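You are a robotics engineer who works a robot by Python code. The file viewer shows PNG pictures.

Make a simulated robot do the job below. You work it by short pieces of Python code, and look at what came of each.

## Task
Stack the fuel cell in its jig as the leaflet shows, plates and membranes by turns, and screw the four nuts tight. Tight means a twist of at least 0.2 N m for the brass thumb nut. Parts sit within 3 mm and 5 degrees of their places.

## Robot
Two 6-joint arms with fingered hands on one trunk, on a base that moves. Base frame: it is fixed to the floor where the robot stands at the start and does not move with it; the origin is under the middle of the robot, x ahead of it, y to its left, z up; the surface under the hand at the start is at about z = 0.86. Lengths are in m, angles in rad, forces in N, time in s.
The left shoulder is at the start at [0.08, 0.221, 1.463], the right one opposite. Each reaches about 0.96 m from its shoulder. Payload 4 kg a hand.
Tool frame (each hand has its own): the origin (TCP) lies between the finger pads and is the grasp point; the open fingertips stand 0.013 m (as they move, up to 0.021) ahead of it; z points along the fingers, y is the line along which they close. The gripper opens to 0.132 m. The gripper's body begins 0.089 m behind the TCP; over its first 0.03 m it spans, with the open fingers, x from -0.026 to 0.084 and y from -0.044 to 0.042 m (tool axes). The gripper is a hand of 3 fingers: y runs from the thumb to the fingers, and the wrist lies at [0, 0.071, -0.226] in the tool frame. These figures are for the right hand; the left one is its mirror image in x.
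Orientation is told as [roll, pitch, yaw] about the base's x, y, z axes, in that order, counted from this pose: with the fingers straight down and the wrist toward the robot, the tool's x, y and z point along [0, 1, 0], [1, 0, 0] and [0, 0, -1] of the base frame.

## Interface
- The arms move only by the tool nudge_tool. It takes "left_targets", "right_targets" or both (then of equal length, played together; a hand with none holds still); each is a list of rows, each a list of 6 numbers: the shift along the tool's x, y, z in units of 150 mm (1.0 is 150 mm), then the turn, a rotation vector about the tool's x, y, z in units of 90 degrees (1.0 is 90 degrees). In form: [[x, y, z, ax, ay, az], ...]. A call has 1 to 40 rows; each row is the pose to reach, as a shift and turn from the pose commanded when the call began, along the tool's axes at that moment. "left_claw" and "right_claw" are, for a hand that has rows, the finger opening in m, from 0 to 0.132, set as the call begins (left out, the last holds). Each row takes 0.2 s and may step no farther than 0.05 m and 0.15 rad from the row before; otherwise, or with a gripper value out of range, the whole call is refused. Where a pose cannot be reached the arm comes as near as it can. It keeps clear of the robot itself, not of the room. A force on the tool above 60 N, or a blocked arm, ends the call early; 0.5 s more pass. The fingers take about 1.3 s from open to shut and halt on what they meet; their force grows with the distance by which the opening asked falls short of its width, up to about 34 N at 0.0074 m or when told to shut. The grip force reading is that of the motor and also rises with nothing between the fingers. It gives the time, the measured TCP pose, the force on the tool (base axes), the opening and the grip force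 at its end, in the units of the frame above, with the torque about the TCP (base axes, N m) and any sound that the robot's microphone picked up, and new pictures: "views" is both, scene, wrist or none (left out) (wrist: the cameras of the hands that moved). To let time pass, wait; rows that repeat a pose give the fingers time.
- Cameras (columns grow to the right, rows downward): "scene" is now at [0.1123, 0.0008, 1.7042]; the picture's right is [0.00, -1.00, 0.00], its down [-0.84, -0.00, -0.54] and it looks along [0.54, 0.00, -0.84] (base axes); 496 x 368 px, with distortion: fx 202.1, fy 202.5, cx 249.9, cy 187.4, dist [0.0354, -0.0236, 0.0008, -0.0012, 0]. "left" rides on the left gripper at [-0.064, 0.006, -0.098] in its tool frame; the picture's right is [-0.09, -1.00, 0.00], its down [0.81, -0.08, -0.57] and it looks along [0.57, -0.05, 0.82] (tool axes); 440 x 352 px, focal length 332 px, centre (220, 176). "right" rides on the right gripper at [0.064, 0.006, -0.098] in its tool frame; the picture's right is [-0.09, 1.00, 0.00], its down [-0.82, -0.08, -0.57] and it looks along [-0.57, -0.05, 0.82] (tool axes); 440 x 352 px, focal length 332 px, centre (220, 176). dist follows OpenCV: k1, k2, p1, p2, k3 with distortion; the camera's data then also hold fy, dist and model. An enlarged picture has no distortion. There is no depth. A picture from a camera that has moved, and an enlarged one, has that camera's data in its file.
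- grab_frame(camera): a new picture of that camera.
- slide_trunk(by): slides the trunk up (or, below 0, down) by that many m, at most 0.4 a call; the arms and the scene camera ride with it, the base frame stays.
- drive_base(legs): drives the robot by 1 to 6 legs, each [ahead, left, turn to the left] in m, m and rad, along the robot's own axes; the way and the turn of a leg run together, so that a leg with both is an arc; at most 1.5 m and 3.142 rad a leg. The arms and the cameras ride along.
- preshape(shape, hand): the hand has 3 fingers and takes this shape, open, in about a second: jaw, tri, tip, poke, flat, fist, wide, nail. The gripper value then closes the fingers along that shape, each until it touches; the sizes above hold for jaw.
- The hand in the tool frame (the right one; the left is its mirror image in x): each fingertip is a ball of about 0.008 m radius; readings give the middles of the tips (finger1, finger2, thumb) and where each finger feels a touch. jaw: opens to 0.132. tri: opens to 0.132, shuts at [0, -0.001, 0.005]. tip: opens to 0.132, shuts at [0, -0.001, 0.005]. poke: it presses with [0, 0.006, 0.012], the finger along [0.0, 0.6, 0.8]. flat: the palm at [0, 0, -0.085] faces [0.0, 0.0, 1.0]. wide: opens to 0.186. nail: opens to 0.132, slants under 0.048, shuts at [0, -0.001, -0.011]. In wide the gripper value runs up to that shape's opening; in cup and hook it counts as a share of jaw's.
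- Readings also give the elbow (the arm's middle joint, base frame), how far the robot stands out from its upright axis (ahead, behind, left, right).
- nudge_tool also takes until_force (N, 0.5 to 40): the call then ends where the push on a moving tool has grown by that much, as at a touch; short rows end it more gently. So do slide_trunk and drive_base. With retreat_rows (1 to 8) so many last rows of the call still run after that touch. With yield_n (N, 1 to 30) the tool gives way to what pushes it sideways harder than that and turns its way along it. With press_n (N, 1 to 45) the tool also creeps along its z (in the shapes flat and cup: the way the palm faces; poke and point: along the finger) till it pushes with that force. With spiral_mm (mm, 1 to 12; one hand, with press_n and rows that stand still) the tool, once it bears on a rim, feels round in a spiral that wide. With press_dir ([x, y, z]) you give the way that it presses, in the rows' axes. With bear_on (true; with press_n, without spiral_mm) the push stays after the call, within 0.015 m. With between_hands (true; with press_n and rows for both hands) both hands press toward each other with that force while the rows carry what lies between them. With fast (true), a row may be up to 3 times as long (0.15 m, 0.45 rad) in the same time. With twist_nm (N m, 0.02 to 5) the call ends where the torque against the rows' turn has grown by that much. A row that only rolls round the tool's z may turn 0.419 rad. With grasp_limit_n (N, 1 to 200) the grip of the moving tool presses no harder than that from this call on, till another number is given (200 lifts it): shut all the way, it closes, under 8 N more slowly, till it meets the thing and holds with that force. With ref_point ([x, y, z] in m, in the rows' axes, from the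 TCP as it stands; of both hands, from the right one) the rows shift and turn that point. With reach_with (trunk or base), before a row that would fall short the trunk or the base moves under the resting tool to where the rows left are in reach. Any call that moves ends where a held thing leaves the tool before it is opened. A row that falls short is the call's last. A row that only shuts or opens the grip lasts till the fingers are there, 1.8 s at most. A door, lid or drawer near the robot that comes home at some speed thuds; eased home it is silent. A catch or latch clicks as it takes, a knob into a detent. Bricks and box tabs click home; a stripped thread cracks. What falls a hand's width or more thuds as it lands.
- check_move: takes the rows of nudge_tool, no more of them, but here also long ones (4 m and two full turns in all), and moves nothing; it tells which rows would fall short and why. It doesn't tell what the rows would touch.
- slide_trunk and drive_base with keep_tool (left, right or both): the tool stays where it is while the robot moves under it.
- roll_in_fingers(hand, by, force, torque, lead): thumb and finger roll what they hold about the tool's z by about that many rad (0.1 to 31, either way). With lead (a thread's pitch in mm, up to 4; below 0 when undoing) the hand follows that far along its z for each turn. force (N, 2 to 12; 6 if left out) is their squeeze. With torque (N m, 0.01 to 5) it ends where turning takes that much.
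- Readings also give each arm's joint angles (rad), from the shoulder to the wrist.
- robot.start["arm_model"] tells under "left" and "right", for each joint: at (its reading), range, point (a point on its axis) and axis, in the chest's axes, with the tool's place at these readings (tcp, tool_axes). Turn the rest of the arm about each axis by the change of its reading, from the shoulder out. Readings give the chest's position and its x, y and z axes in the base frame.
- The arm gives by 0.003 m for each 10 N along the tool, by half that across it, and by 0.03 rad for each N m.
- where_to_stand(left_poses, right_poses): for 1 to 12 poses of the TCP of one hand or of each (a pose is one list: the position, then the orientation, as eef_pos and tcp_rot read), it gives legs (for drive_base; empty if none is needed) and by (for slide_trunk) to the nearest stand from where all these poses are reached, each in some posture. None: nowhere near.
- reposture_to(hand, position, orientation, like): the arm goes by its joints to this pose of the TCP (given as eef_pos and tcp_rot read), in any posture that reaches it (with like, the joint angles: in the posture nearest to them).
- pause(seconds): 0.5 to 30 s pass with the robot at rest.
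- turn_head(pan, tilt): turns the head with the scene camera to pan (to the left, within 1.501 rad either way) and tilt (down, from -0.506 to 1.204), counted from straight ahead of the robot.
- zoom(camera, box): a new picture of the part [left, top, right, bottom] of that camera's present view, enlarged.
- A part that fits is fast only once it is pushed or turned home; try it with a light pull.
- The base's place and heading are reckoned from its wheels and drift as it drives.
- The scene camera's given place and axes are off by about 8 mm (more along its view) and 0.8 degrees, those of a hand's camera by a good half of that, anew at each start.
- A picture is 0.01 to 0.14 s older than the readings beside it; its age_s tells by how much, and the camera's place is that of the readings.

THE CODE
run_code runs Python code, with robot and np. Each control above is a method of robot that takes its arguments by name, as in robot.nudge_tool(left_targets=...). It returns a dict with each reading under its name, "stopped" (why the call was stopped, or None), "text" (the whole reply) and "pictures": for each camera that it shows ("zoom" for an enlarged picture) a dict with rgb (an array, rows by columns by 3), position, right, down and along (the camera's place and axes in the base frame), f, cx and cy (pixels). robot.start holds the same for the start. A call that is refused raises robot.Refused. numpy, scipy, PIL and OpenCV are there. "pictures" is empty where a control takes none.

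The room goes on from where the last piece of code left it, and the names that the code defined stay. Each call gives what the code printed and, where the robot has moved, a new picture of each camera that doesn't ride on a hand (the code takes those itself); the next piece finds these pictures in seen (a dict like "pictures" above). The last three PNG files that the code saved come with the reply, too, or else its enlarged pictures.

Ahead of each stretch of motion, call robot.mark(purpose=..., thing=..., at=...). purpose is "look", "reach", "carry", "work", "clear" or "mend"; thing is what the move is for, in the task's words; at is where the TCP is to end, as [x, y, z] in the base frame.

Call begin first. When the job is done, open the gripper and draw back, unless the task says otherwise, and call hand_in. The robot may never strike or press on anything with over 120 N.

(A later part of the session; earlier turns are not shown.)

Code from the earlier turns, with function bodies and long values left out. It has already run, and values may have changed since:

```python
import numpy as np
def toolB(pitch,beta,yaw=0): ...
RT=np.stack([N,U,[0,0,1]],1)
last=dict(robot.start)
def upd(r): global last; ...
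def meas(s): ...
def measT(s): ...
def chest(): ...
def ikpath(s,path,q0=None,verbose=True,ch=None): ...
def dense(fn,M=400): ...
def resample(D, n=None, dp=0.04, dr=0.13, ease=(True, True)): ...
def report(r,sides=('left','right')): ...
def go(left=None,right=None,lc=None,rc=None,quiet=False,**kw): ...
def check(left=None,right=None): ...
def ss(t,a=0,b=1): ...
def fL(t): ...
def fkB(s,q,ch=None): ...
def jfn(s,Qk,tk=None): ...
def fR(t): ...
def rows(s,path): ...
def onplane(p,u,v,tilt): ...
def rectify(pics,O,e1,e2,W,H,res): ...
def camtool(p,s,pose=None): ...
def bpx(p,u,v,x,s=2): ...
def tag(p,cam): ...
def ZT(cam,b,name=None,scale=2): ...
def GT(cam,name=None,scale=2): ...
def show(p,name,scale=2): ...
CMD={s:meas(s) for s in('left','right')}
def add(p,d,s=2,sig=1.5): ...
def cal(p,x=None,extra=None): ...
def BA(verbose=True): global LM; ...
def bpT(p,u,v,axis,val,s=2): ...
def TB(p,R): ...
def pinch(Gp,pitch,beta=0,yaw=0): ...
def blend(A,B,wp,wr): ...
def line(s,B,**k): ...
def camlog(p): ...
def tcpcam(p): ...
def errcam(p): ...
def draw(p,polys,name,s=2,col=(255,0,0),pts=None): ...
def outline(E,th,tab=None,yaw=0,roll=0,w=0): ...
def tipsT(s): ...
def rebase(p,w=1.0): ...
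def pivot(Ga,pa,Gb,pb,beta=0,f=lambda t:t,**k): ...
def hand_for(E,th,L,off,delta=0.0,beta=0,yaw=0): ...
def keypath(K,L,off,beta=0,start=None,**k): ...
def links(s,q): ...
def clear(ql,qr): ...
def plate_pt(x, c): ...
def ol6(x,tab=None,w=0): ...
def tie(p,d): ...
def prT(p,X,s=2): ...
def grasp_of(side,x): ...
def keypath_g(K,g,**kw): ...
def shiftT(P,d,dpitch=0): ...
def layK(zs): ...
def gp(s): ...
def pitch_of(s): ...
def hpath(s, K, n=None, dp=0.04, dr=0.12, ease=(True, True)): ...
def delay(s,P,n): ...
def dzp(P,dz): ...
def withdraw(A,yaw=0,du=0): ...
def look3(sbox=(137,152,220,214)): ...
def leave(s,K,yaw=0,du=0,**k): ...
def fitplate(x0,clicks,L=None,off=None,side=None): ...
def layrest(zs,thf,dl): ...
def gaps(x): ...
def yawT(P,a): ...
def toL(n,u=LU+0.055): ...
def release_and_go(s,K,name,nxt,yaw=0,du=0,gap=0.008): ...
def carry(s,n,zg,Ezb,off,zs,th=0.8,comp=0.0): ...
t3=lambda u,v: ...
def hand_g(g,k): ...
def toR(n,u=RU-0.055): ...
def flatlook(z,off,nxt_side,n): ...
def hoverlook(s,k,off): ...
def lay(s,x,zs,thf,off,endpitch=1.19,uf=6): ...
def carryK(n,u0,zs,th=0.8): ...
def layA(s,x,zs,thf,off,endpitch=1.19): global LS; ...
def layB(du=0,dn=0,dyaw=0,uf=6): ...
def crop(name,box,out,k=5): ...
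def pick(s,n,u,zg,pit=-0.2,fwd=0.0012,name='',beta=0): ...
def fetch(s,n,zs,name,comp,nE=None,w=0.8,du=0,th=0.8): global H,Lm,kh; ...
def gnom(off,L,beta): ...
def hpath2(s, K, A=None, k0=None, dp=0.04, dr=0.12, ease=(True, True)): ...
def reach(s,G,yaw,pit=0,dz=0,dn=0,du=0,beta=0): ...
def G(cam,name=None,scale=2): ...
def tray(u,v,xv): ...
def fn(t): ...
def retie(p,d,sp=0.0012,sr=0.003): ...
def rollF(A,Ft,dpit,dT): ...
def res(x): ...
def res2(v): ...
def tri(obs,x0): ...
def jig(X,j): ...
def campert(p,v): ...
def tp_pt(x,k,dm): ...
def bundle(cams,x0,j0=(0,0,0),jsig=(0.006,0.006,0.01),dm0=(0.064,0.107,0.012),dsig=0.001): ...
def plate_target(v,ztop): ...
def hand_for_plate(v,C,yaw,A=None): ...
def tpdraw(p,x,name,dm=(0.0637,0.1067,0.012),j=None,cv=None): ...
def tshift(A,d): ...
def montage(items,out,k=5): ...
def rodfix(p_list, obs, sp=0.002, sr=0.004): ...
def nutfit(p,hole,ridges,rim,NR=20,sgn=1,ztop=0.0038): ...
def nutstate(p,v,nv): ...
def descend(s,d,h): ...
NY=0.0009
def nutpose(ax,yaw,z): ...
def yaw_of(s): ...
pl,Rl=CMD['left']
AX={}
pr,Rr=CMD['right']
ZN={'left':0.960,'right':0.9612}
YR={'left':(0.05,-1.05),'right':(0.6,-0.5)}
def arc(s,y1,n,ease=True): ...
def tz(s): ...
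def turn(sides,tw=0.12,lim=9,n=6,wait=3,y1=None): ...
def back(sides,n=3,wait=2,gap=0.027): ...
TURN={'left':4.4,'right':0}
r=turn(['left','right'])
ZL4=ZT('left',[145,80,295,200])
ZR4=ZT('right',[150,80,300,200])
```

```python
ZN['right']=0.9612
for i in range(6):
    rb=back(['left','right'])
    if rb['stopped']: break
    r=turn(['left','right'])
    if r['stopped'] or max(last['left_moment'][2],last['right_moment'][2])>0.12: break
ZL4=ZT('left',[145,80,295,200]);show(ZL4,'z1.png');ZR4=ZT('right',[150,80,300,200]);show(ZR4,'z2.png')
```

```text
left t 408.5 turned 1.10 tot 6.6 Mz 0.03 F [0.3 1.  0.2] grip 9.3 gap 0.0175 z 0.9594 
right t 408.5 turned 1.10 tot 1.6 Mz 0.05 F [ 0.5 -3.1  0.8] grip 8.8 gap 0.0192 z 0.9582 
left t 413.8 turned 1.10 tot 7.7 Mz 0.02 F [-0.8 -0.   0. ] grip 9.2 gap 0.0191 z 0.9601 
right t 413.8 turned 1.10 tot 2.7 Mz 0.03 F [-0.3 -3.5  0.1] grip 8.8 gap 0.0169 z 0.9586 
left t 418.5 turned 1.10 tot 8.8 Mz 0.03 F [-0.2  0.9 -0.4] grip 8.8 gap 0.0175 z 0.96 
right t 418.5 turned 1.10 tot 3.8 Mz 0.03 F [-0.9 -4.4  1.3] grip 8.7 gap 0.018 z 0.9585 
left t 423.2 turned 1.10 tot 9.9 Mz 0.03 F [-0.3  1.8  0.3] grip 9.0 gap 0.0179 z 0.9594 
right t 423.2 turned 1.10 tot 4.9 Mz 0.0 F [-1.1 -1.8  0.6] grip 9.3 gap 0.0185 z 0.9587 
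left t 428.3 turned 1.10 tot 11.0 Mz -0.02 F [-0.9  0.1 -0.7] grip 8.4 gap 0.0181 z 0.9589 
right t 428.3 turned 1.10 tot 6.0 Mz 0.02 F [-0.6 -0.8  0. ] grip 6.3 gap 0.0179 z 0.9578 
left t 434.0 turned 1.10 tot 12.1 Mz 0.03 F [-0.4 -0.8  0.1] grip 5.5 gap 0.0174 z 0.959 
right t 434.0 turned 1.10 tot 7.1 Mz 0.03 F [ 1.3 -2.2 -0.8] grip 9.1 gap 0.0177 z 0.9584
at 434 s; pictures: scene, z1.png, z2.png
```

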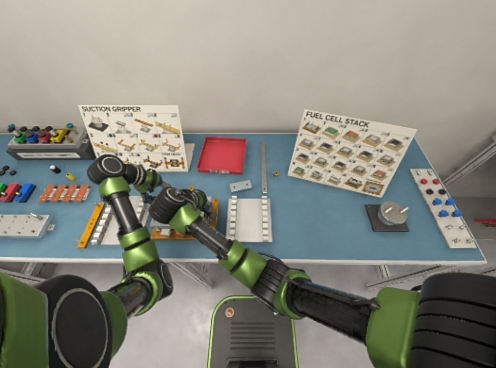

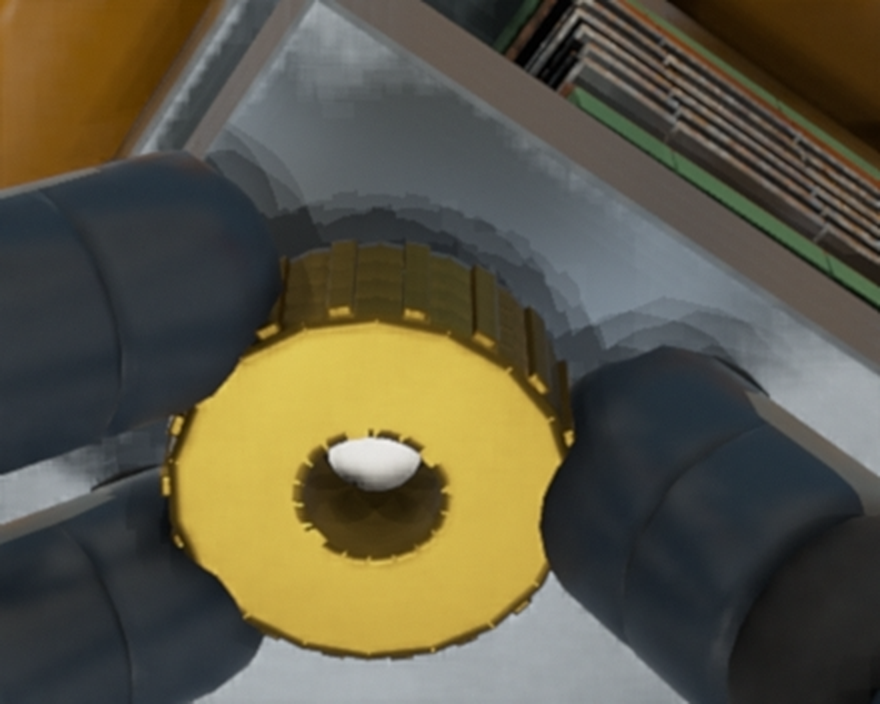

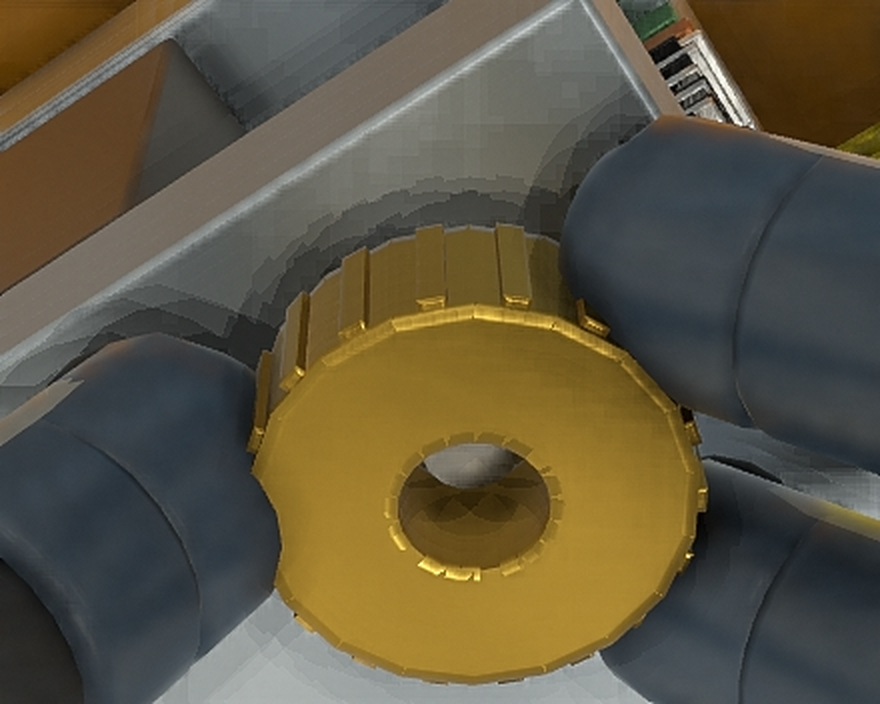

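```python
AX['right']=AX['right']+[0,-0.0006]
def rundown(sides,N,tw=0.12):
    for i in range(N):
        rb=back(sides)
        if rb['stopped']: return rb
        r=turn(sides,tw=tw)
        if r['stopped'] or max(last[s+'_moment'][2] for s in sides)>0.12: break
    return r
r=rundown(['left','right'],8)
ZL4=ZT('left',[145,80,295,200]);show(ZL4,'z1.png');ZR4=ZT('right',[150,80,300,200]);show(ZR4,'z2.png')
```

```text
left t 440.1 turned 1.10 tot 13.2 Mz 0.03 F [-0.4  0.1  0.3] grip 9.4 gap 0.0178 z 0.9576 
right t 440.1 turned 1.10 tot 8.2 Mz 0.02 F [ 0.  -0.1  0.1] grip 6.1 gap 0.0185 z 0.9577 
left t 445.5 turned 1.10 tot 14.3 Mz 0.03 F [-0.7 -1.4  0.7] grip 9.2 gap 0.0179 z 0.9604 
right t 445.5 turned 1.10 tot 9.3 Mz 0.04 F [-2.2  0.2  0.1] grip 9.1 gap 0.016 z 0.9585 
left t 451.0 turned 1.10 tot 15.4 Mz 0.01 F [-0.2  0.2  0.4] grip 8.7 gap 0.0159 z 0.9599 
right t 451.0 turned 1.10 tot 10.4 Mz 0.02 F [-0.7 -1.2  0.6] grip 8.7 gap 0.0176 z 0.9582 
left t 456.1 turned 1.10 tot 16.5 Mz 0.04 F [-0.4  0.8  0. ] grip 6.9 gap 0.0177 z 0.9594 
right t 456.1 turned 1.10 tot 11.5 Mz 0.04 F [-1.4 -2.3  0. ] grip 9.5 gap 0.0181 z 0.9592 
left t 461.3 turned 1.10 tot 17.6 Mz 0.02 F [ 1.1  0.9 -0.1] grip 5.8 gap 0.0173 z 0.96 
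right t 461.3 turned 1.10 tot 12.6 Mz 0.03 F [-1.6  0.   0.1] grip 6.1 gap 0.0159 z 0.9575 
left t 466.6 turned 1.10 tot 18.7 Mz 0.02 F [-0.8 -0.7  0.1] grip 6.7 gap 0.0149 z 0.9597 
right t 466.6 turned 1.10 tot 13.7 Mz 0.04 F [-0.6  0.2 -0.2] grip 8.9 gap 0.0177 z 0.9574 
left t 472.2 turned 1.10 tot 19.8 Mz 0.02 F [-2.8 -0.4  1.2] grip 8.6 gap 0.0154 z 0.9593 
right t 472.2 turned 1.10 tot 14.8 Mz 0.02 F [ 0.4 -0.8  1. ] grip 9.3 gap 0.0203 z 0.9593 
left t 478.0 turned 1.10 tot 20.9 Mz 0.03 F [ 0.7 -0.2 -0.5] grip 6.4 gap 0.0163 z 0.9597 
right t 478.0 turned 1.10 tot 15.9 Mz 0.02 F [-1.4  0.4 -0.1] grip 6.6 gap 0.0165 z 0.958
at 478 s; pictures: scene, z1.png, z2.png
```

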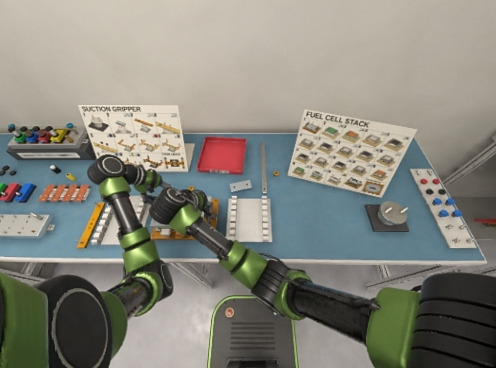

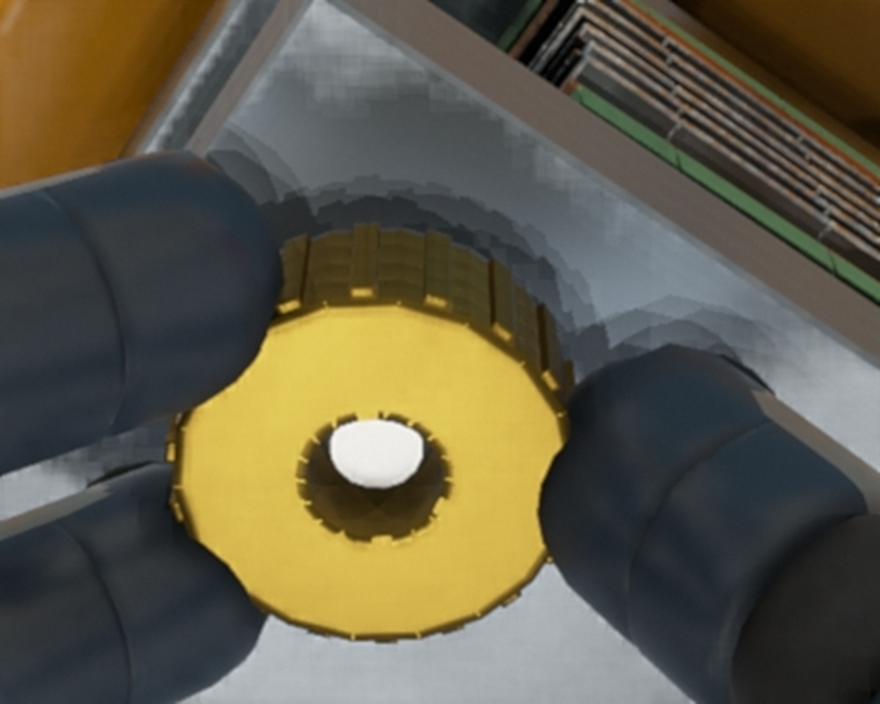

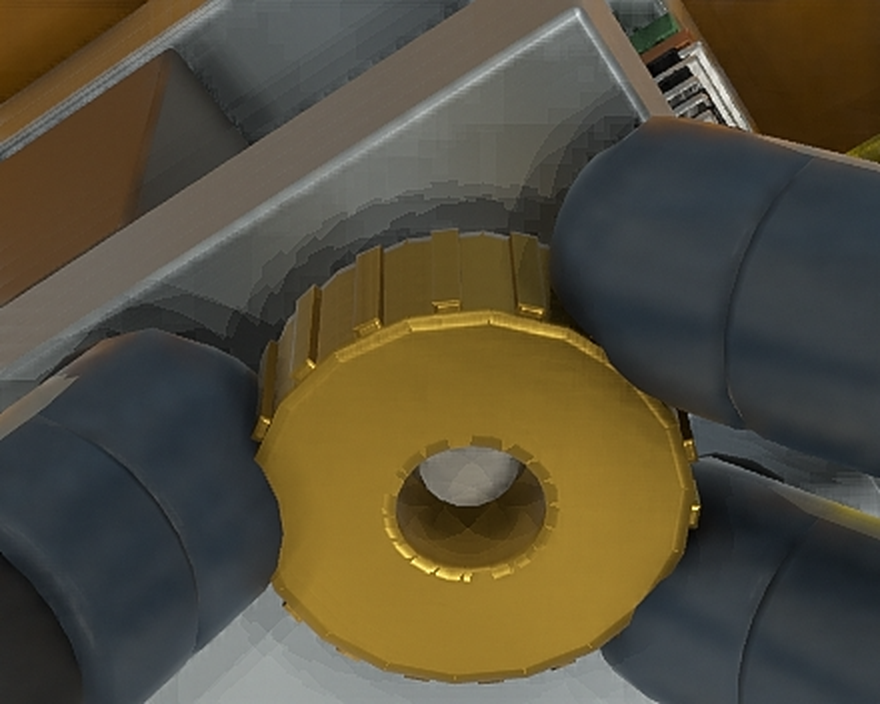

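```python
ZN['left']=0.9588
r=rundown(['left','right'],8)
ZL4=ZT('left',[145,80,295,200]);show(ZL4,'z1.png');ZR4=ZT('right',[150,80,300,200]);show(ZR4,'z2.png')
```

```text
left t 483.0 turned 1.10 tot 22.0 Mz 0.02 F [ 0.4 -0.5  0.3] grip 8.7 gap 0.015 z 0.9577 
right t 483.0 turned 1.10 tot 17.0 Mz 0.04 F [-0.5 -1.   0.1] grip 9.2 gap 0.0157 z 0.9585 
left t 488.4 turned 1.10 tot 23.1 Mz 0.03 F [-0.7 -1.4  0.7] grip 9.0 gap 0.0177 z 0.9575 
right t 488.4 turned 1.10 tot 18.1 Mz 0.05 F [ 0.1 -0.5  0.4] grip 9.0 gap 0.0168 z 0.9582 
left t 494.2 turned 1.10 tot 24.2 Mz 0.04 F [ 1.4 -0.6  0.4] grip 8.1 gap 0.0172 z 0.9575 
right t 494.2 turned 1.10 tot 19.2 Mz 0.01 F [-0.1 -0.8  0.4] grip 6.4 gap 0.0158 z 0.9595 
left t 499.2 turned 1.10 tot 25.3 Mz 0.05 F [-0.3  3.   0.5] grip 7.3 gap 0.017 z 0.9583 
right t 499.2 turned 1.10 tot 20.3 Mz 0.02 F [-0.9 -2.6  0.4] grip 8.9 gap 0.017 z 0.9583 
left t 504.4 turned 1.10 tot 26.4 Mz 0.02 F [-0.5  1.6 -0.8] grip 9.2 gap 0.0184 z 0.9585 
right t 504.4 turned 1.10 tot 21.4 Mz 0.01 F [-0.4 -1.3  0.6] grip 9.1 gap 0.0177 z 0.9584 
left t 509.6 turned 1.10 tot 27.5 Mz 0.11 F [-2.6 -2.  -0.5] grip 9.0 gap 0.018 z 0.958 
right t 509.6 turned 1.10 tot 22.5 Mz 0.02 F [ 0.4  3.2 -0.3] grip 6.7 gap 0.0155 z 0.9582 
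STOPPED stopped in row 8 (left hand): the torque grew by the amount asked; the commanded pose is now the measured one
left T [0.4332 0.8926 0.9581] err mm [0. 0. 0.] rot [0. 0. 0.] gap 0.0196 grip 9.4 F [-0.  -1.1 -0.1] q [ 0.46  0.19  0.    1.9   0.65 -1.75  2.17]
right T [0.3434 0.7161 0.9582] err mm [0. 0. 0.] rot [0. 0. 0.] gap 0.0171 grip 9.0 F [-0.  -1.1  0.2] q [-0.99  0.38  0.    1.63 -0.64 -1.68 -2.14]
clock: 515.5 | left_touch: [[-0.0081, 0.0118, 0.0051], [0.0077, 0.0096, 0.0041], [0.0012, -0.0113, 0.0029]] | right_touch: [[0.0093, 0.0103, 0.0055], [-0.0093, 0.0113, 0.005], [-0.002, -0.0112, 0.0041]] | left joints allow a turn about the tool's z of: [0.349, -0.873] | right joints allow a turn about the tool's z of: [0.524, -0.873] | stopped in row 8 (left hand): the torque grew by the amount asked; the commanded pose is now the measured one
left t 515.5 turned 0.79 tot 28.3 Mz 0.05 F [-0.  -1.1 -0.1] grip 9.4 gap 0.0196 z 0.9581 
right t 515.5 turned 0.79 tot 23.3 Mz -0.05 F [-0.  -1.1  0.2] grip 9.0 gap 0.0171 z 0.9582
at 515 s; pictures: scene, z1.png, z2.png
```

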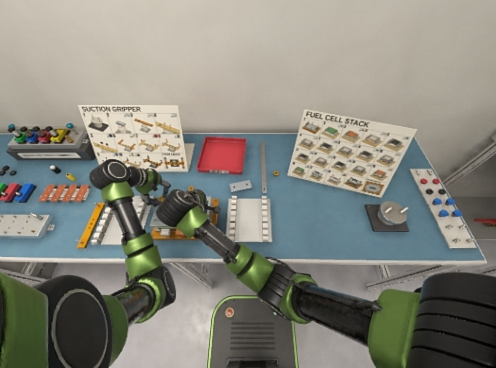

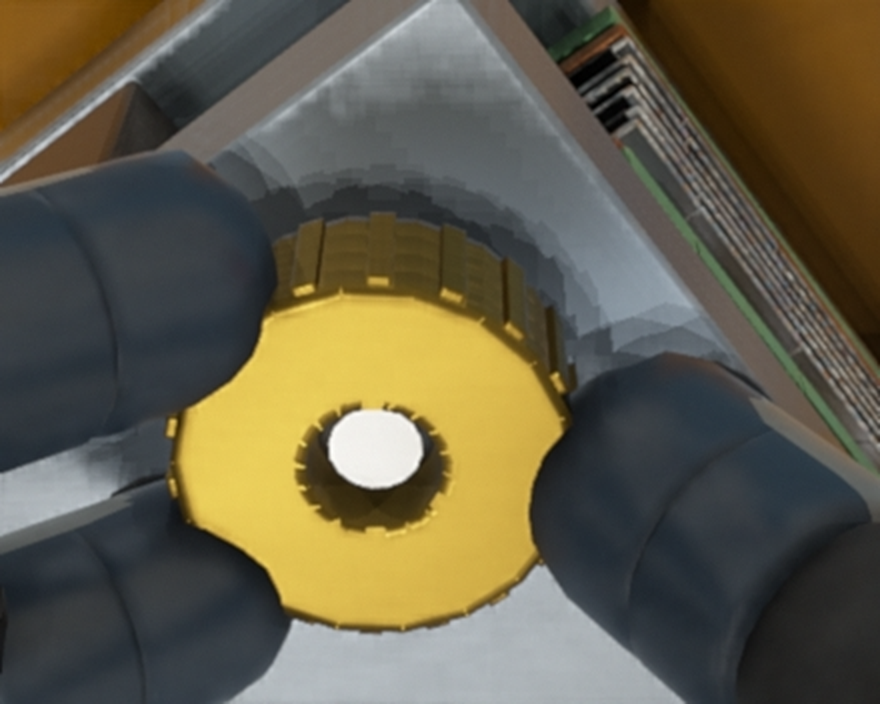

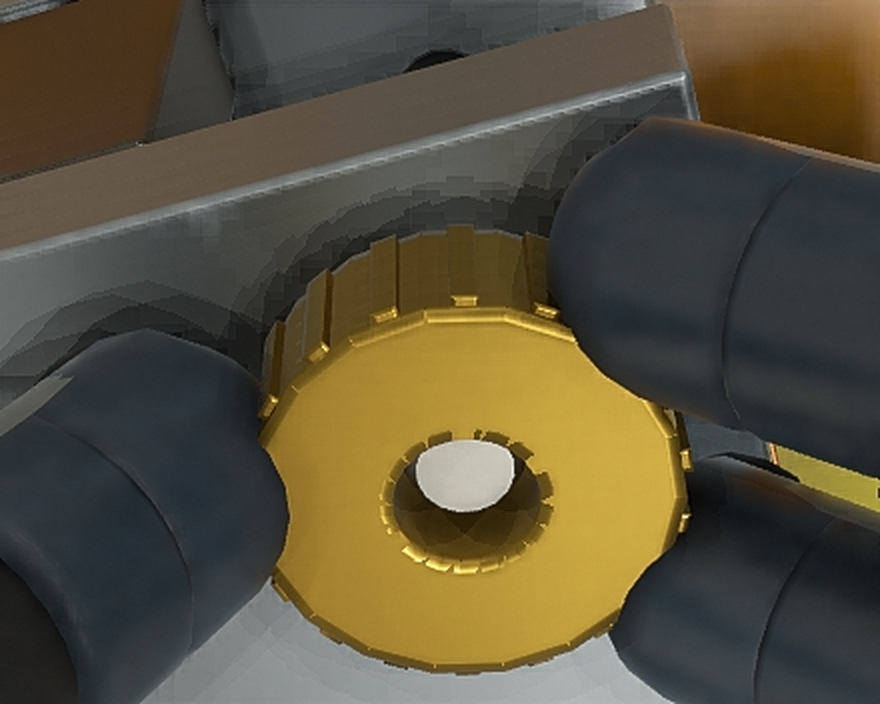

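```python
ZN['right']=0.9605
r=rundown(['right'],8)
ZR4=ZT('right',[150,80,300,200]);show(ZR4,'z2.png')
```

```text
Traceback (most recent call last):
  File "code177", line 2, in <module>
    r=rundown(['right'],8)
  File "code175", line 4, in rundown
    rb=back(sides)
  File "code173", line 11, in back
    return go(**a,**{('lc' if s=='left' else 'rc'):gap for s in sides},quiet=True)
  File "code11", line 73, in go
    r=upd(robot.nudge_tool(**a,**kw))
          ~~~~~~~~~~~~~~~~^^^^^^^^^^
Refused: row 3 steps farther than a row can; nothing moved
at 515 s; pictures: scene
```

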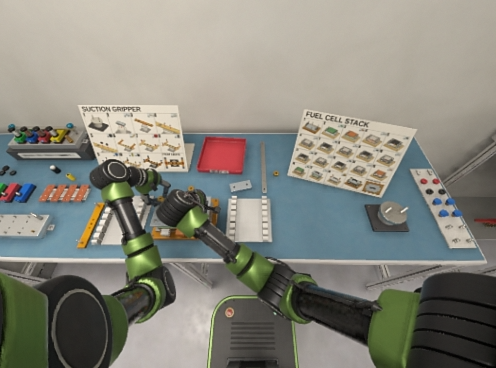

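```python
def anchor(s,dz=0.0):
    p_,R_=CMD[s];X=RT.T@(p_+R_@np.array([0,NY,0]));AX[s]=X[:2].copy();ZN[s]=X[2]+dz
def back(sides,n=3,gap=0.027):
    a={s:[CMD[s],nutpose(AX[s],yaw_of(s),ZN[s])]+arc(s,YR[s][0],n) for s in sides}
    return go(**a,**{('lc' if s=='left' else 'rc'):gap for s in sides},quiet=True)
anchor('right',-0.0003);anchor('left')
r=rundown(['right'],8)
ZR4=ZT('right',[150,80,300,200]);show(ZR4,'z2.png')
```

```text
right t 520.5 turned 1.10 tot 24.4 Mz 0.03 F [-2.1  0.1  1.2] grip 8.9 gap 0.0186 z 0.9571 
right t 525.6 turned 1.10 tot 25.5 Mz 0.09 F [-4.7 -0.2  0.8] grip 9.0 gap 0.0189 z 0.957 
right t 531.7 turned 1.10 tot 26.6 Mz 0.07 F [-1.1  0.9  0.7] grip 9.0 gap 0.018 z 0.9575 
STOPPED stopped in row 8 (right hand): the torque grew by the amount asked; the commanded pose is now the measured one
right T [0.3428 0.7143 0.9589] err mm [0. 0. 0.] rot [0. 0. 0.] gap 0.0167 grip 9.3 F [-0.8 -0.3 -0.5] q [-0.99  0.38  0.    1.63 -0.66 -1.7  -2.09]
clock: 536.9 | left_touch: [[-0.0081, 0.0109, 0.0054], [0.0068, 0.0105, 0.0052], [0.0012, -0.0109, 0.0031]] | right_touch: [[0.007, 0.0093, 0.005], [-0.0083, 0.0105, 0.0059], [0.0016, -0.0112, 0.0043]] | right joints allow a turn about the tool's z of: [0.524, -0.873] | stopped in row 8 (right hand): the torque grew by the amount asked; the commanded pose is now the measured one
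right t 536.9 turned 0.84 tot 27.5 Mz 0.06 F [-0.8 -0.3 -0.5] grip 9.3 gap 0.0167 z 0.9589
at 537 s; pictures: scene, z2.png
```

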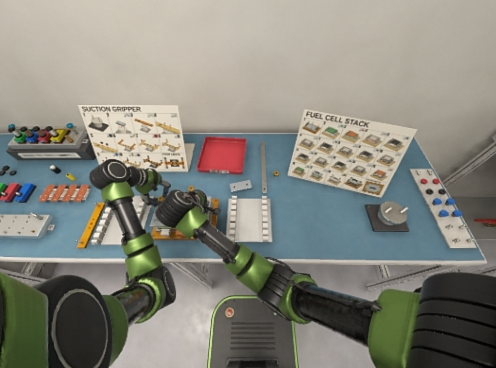

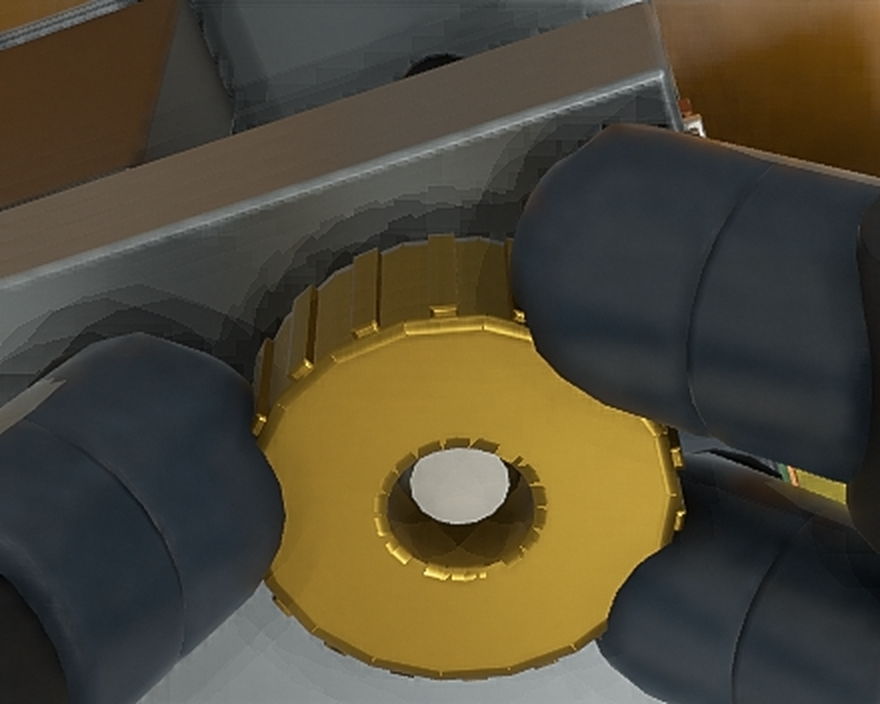

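```python
anchor('right');anchor('left')
back(['left','right'])
def tighten(s,tw=0.3,lim=24,step=0.07,y1=None,wait=4):
    y0=yaw_of(s);y1=YR[s][1] if y1 is None else y1;n=int(np.ceil((y0-y1)/step))
    go(**{s:[CMD[s]]*wait,('lc' if s=='left' else 'rc'):0.0},grasp_limit_n=lim,quiet=True)
    print(' grip',last[s+'_grip_force'],'M0',last[s+'_moment'],last.get(s+'_touch'))
    r=go(**{s:arc(s,y1,n,ease=False)},twist_nm=tw,quiet=True);TURN[s]+=y0-yaw_of(s)
    print(s,'turned %.2f'%(y0-yaw_of(s)),'M',last[s+'_moment'],'F',(RT.T@last[s+'_ft_force']).round(1),'grip',last[s+'_grip_force'],last.get(s+'_touch'),[l for l in r['text'].split('\n') if 'sound' in l or 'heard' in l])
    return r
ZR5=ZT('right',[150,80,300,200]);show(ZR5,'z1.png')
r=tighten('right')
ZR4=ZT('right',[150,80,300,200]);show(ZR4,'z2.png')
```

```text
grip 16.1 M0 [0.01, 0.03, 0.03] [[0.0075, 0.008, 0.0053], [-0.0085, 0.0096, 0.0058], [-0.0001, -0.0119, 0.0029]]
STOPPED stopped in row 10 (right hand): the torque grew by the amount asked; the commanded pose is now the measured one
right T [0.3426 0.7106 0.9569] err mm [0. 0. 0.] rot [0. 0. 0.] gap 0.0171 grip 23.9 F [ 1.1 -6.9 -0.3] q [-0.98  0.34  0.    1.68 -0.57 -1.59 -2.3 ]
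clock: 544.9 | right_touch: [[0.0062, 0.0054, 0.0026], [-0.0114, 0.0119, 0.0054], [-0.0013, -0.0111, 0.0016]] | right joints allow a turn about the tool's z of: [0.698, -0.698] | stopped in row 10 (right hand): the torque grew by the amount asked; the commanded pose is now the measured one
right turned 0.60 M [0.02, 0.01, 0.26] F [ 1.1 -6.9 -0.3] grip 23.9 [[0.0062, 0.0054, 0.0026], [-0.0114, 0.0119, 0.0054], [-0.0013, -0.0111, 0.0016]] []
at 545 s; pictures: scene, z1.png, z2.png
```

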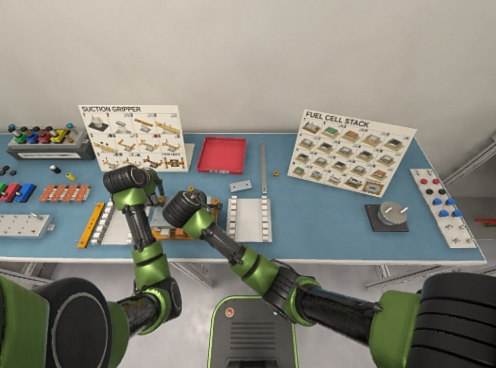

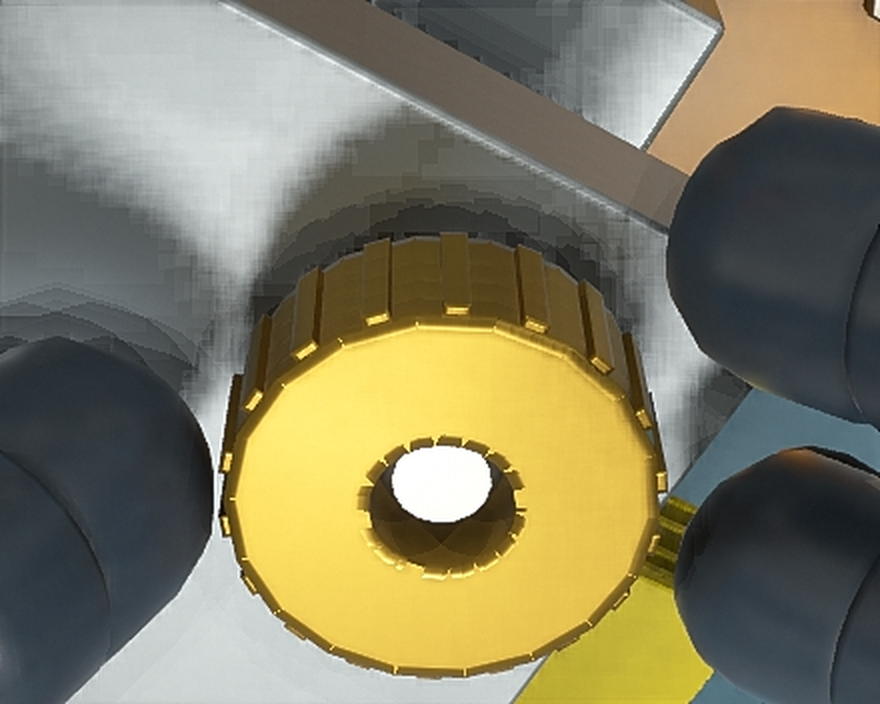

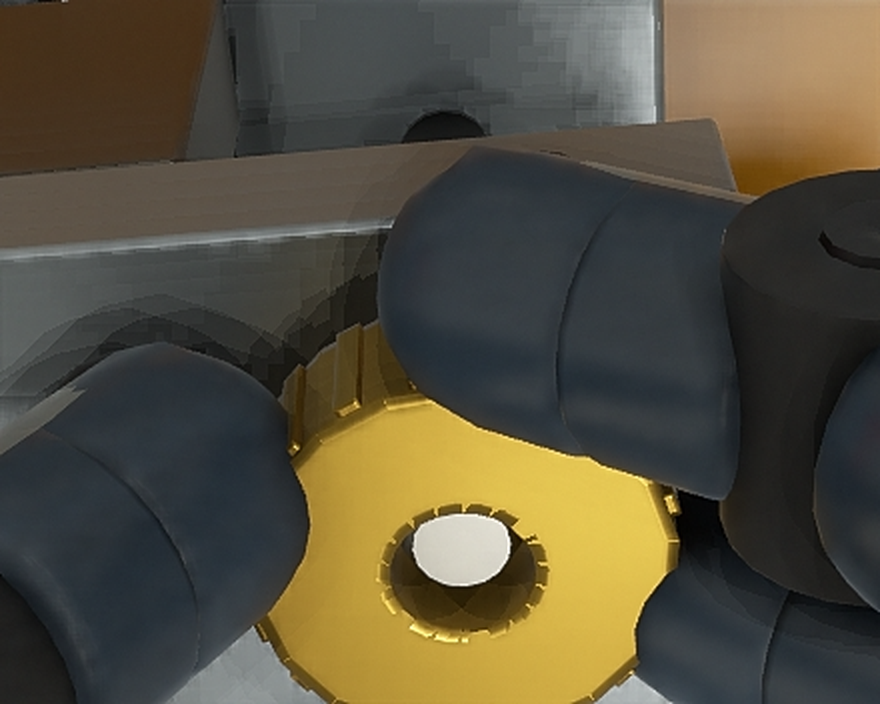

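```python
r=upd(robot.pause(seconds=0.5)) if False else None
ZL5=ZT('left',[145,80,295,200]);show(ZL5,'z1.png')
go(right=[CMD['right']],rc=0.036,quiet=True)
r=tighten('left')
ZL4=ZT('left',[145,80,295,200]);show(ZL4,'z2.png');ZR6=ZT('right',[150,80,300,200]);show(ZR6,'z0.png')
```

```text
grip 23.2 M0 [0.08, 0.01, 0.05] [[-0.0079, 0.0105, 0.0053], [0.0071, 0.0101, 0.0043], [0.0016, -0.0114, 0.0032]]
STOPPED stopped in row 4 (left hand): the torque grew by the amount asked; the commanded pose is now the measured one
left T [0.4345 0.8937 0.9559] err mm [0. 0. 0.] rot [0. 0. 0.] gap 0.0176 grip 23.8 F [ 0.7 -1.3 -0.7] q [ 0.39  0.12  0.    1.99  0.32 -1.49  2.72]
clock: 551.2 | left_touch: [[-0.0089, 0.0119, 0.0048], [0.0074, 0.0116, 0.0046], [0.0014, -0.0111, 0.0022]] | left joints allow a turn about the tool's z of: [1.047, -0.175] | stopped in row 4 (left hand): the torque grew by the amount asked; the commanded pose is now the measured one
left turned 0.16 M [0.04, 0.01, 0.31] F [ 0.7 -1.3 -0.7] grip 23.8 [[-0.0089, 0.0119, 0.0048], [0.0074, 0.0116, 0.0046], [0.0014, -0.0111, 0.0022]] []
at 551 s; pictures: scene, z1.png, z2.png, z0.png
```

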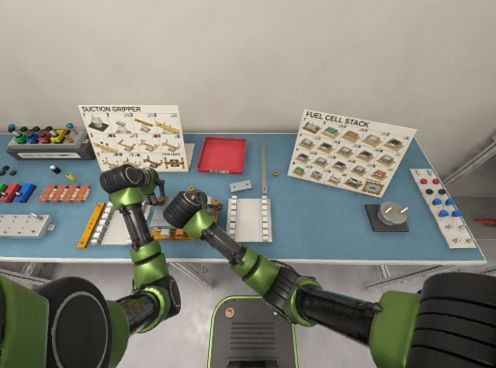

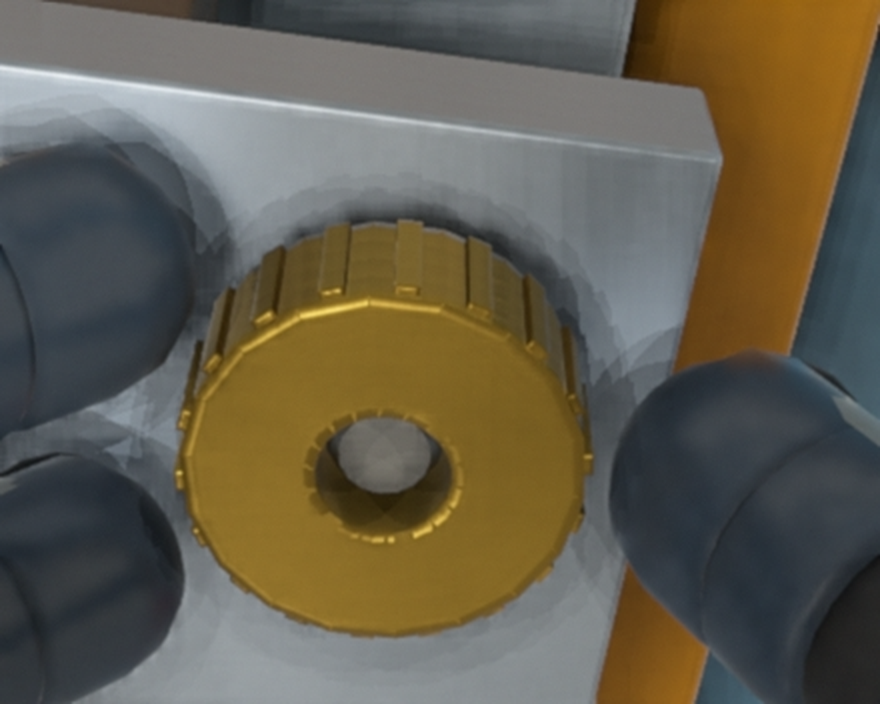

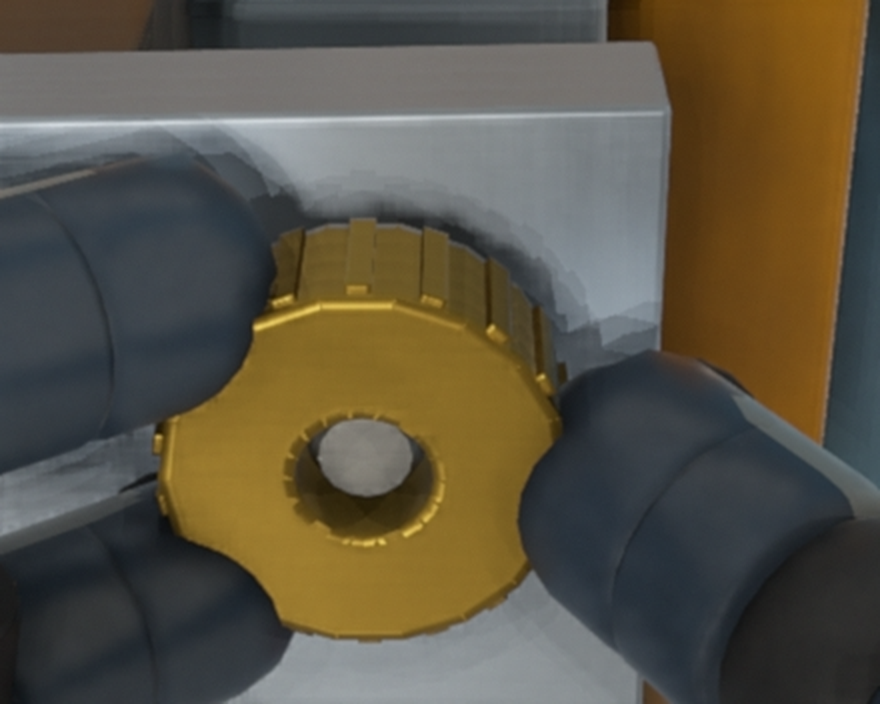

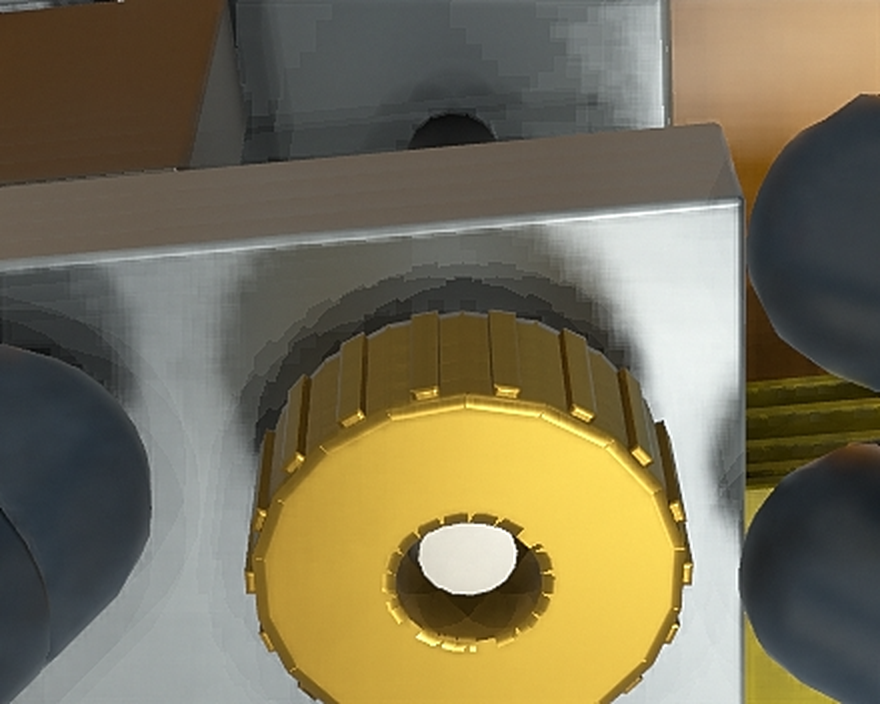

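```python
Sx=ZT('scene',[255,100,425,226]);show(Sx,'z0.png')
Zn2=ZT('scene',[262,163,290,184]);print('nut2',bpT(Zn2,503,355,2,0.8735),'bar',bpT(Zn2,222,400,2,0.864),'leaflet foot',bpT(Zn2,808,422,2,0.859))
S_=GT('scene');b0_=bpT(S_,2*289,2*175.5,2,0.859);b1_=bpT(S_,2*384,2*200,2,0.859);e_=(b1_-b0_)/np.linalg.norm(b1_-b0_);print(b0_,b1_)
for zz in np.arange(1.05,1.2,0.03):
    t0_=bpT(S_,2*305,2*110,2,zz);t1_=bpT(S_,2*417,2*128,2,zz);print(round(zz,2),t0_.round(3),np.linalg.norm(t1_-t0_).round(3),np.linalg.norm(b1_-b0_).round(3),((t0_-b0_)@e_).round(3))
```

```text
nut2 [0.6244 0.4173 0.8735] bar [0.6213 0.4664 0.864 ] leaflet foot [0.6206 0.3618 0.859 ]
[0.6219 0.3554 0.859 ] [ 0.4892 -0.0519  0.859 ]
1.05 [0.86  0.288 1.05 ] 0.479 0.428 -0.01
1.08 [0.819 0.3   1.08 ] 0.455 0.428 -0.009
1.11 [0.779 0.313 1.11 ] 0.431 0.428 -0.008
1.14 [0.738 0.325 1.14 ] 0.407 0.428 -0.007
1.17 [0.697 0.337 1.17 ] 0.383 0.428 -0.006
at 551 s; pictures: z0.png
```

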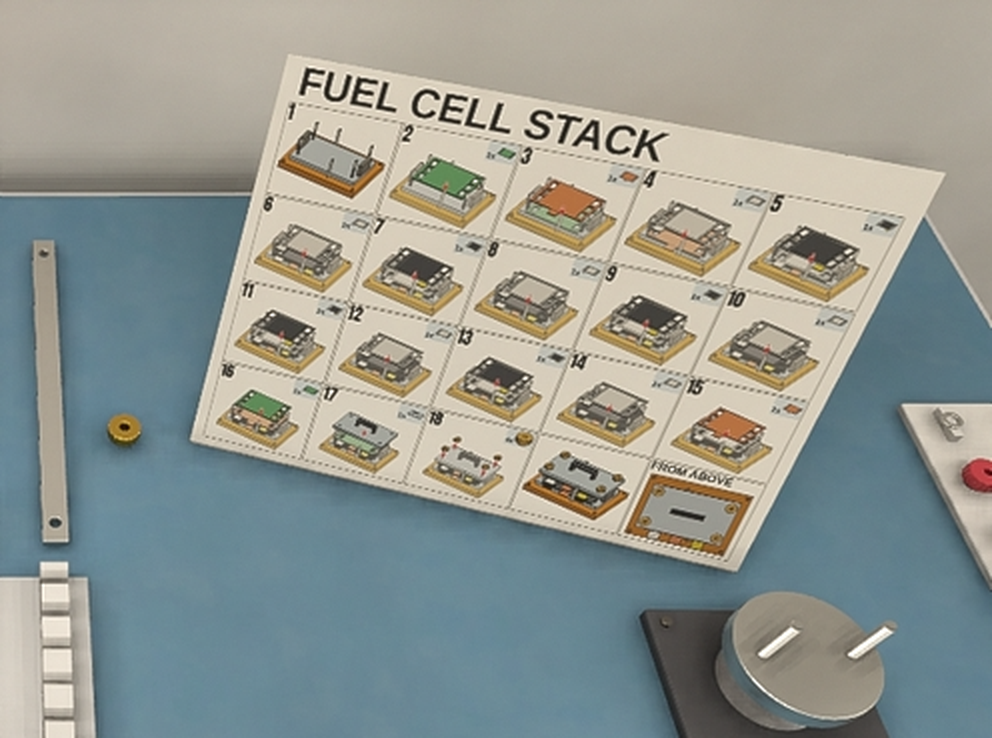

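```python
robot.mark(purpose='clear',thing='brass thumb nut',at=list(CMD['left'][0]+[0,0,0.03]))
go(left=[CMD['left']],lc=0.036,quiet=True)
N1=np.array([0.5362,0.8138]);N2=np.array([0.6232,0.4178]);Y1=-0.42;Y2=-0.42
gl,gr=gp('left'),gp('right');yl,yr=yaw_of('left'),yaw_of('right')
PR=hpath2('right',[[gr[0],gr[1]-0.002,0.978,0,0,yr],[0.37,0.675,0.997,0,0,-0.05],[0.50,0.54,0.99,0,0,-0.25],[0.605,0.435,0.955,0,0,-0.4],[*N2,0.912,0,0,Y2]],k0=[*gr,0,0,yr],dp=0.04)
PL=hpath2('left',[[gl[0]+0.002,gl[1],0.975,0,0,yl],[0.475,0.868,0.99,0,0,-0.22],[0.528,0.822,0.965,0,0,-0.39],[*N1,0.912,0,0,Y1]],k0=[*gl,0,0,yl],dp=0.018)
print(len(PL),len(PR));m_=max(len(PL),len(PR));PL=PL+[PL[-1]]*(m_-len(PL));PR=PR+[PR[-1]]*(m_-len(PR))
QL=ikpath('left',PL);QR=ikpath('right',PR);print(min(clear(a,b) for a,b in zip(QL,QR)));r=check(left=PL,right=PR)
if 'short' not in r['text']:
    robot.mark(purpose='reach',thing='brass thumb nuts',at=list(RT@np.r_[N1,0.8745]))
    go(left=PL,right=PR,lc=0.04,rc=0.04)
    Hl=GT('left');Hr=GT('right');errcam(Hl);errcam(Hr);show(Hl,'z1.png');show(Hr,'z2.png')
    Za=ZT('scene',[142,184,225,246]);show(Za,'z0.png')
```

```text
14 14
left rows 14 min margins [1.48 1.29 9.   0.56 2.47 0.45 0.27] max step [0.03 0.03 0.   0.05 0.01 0.04 0.02] end [ 0.19  0.31  0.    1.61  0.39 -1.33  2.55]
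right rows 14 min margins [0.9  1.52 9.   0.79 2.3  0.34 0.5 ] max step [0.08 0.04 0.   0.11 0.02 0.08 0.05] end [-0.24  0.57  0.    1.19 -0.44 -1.21 -2.44]
0.15636953386223704
every row is in reach
left fingertips at the last pose, as now bent (base frame): [[0.974, 0.127, 0.912], [0.951, 0.121, 0.912], [0.976, 0.072, 0.913]]
right fingertips at the last pose, as now bent (base frame): [[0.696, -0.198, 0.91], [0.719, -0.192, 0.91], [0.72, -0.246, 0.912]]
left T [0.5352 0.8149 0.9161] err mm [-0.6  0.9 -0.4] rot [ 0.004  0.    -0.011] gap 0.0397 grip 0.1 F [0.4 0.  0.5] q [ 0.19  0.29  0.    1.64  0.39 -1.35  2.54]
right T [0.6204 0.415  0.9162] err mm [-2.3 -3.  -0.3] rot [ 0.009 -0.005 -0.008] gap 0.0395 grip 0.1 F [-0.6  1.   0.3] q [-0.23  0.54  0.    1.25 -0.43 -1.23 -2.44]
clock: 556.5 | left joints allow a turn about the tool's z of: [1.222, -0.349] | right joints allow a turn about the tool's z of: [1.571, -0.349]
left cam-derived err mm [0.1 0.4 1.3] [ 0.004  -0.0018 -0.0096]
right cam-derived err mm [-2.6 -2.1 -1.2] [ 0.0096 -0.0073 -0.0058]
at 557 s; pictures: scene, z1.png, z2.png, z0.png
```

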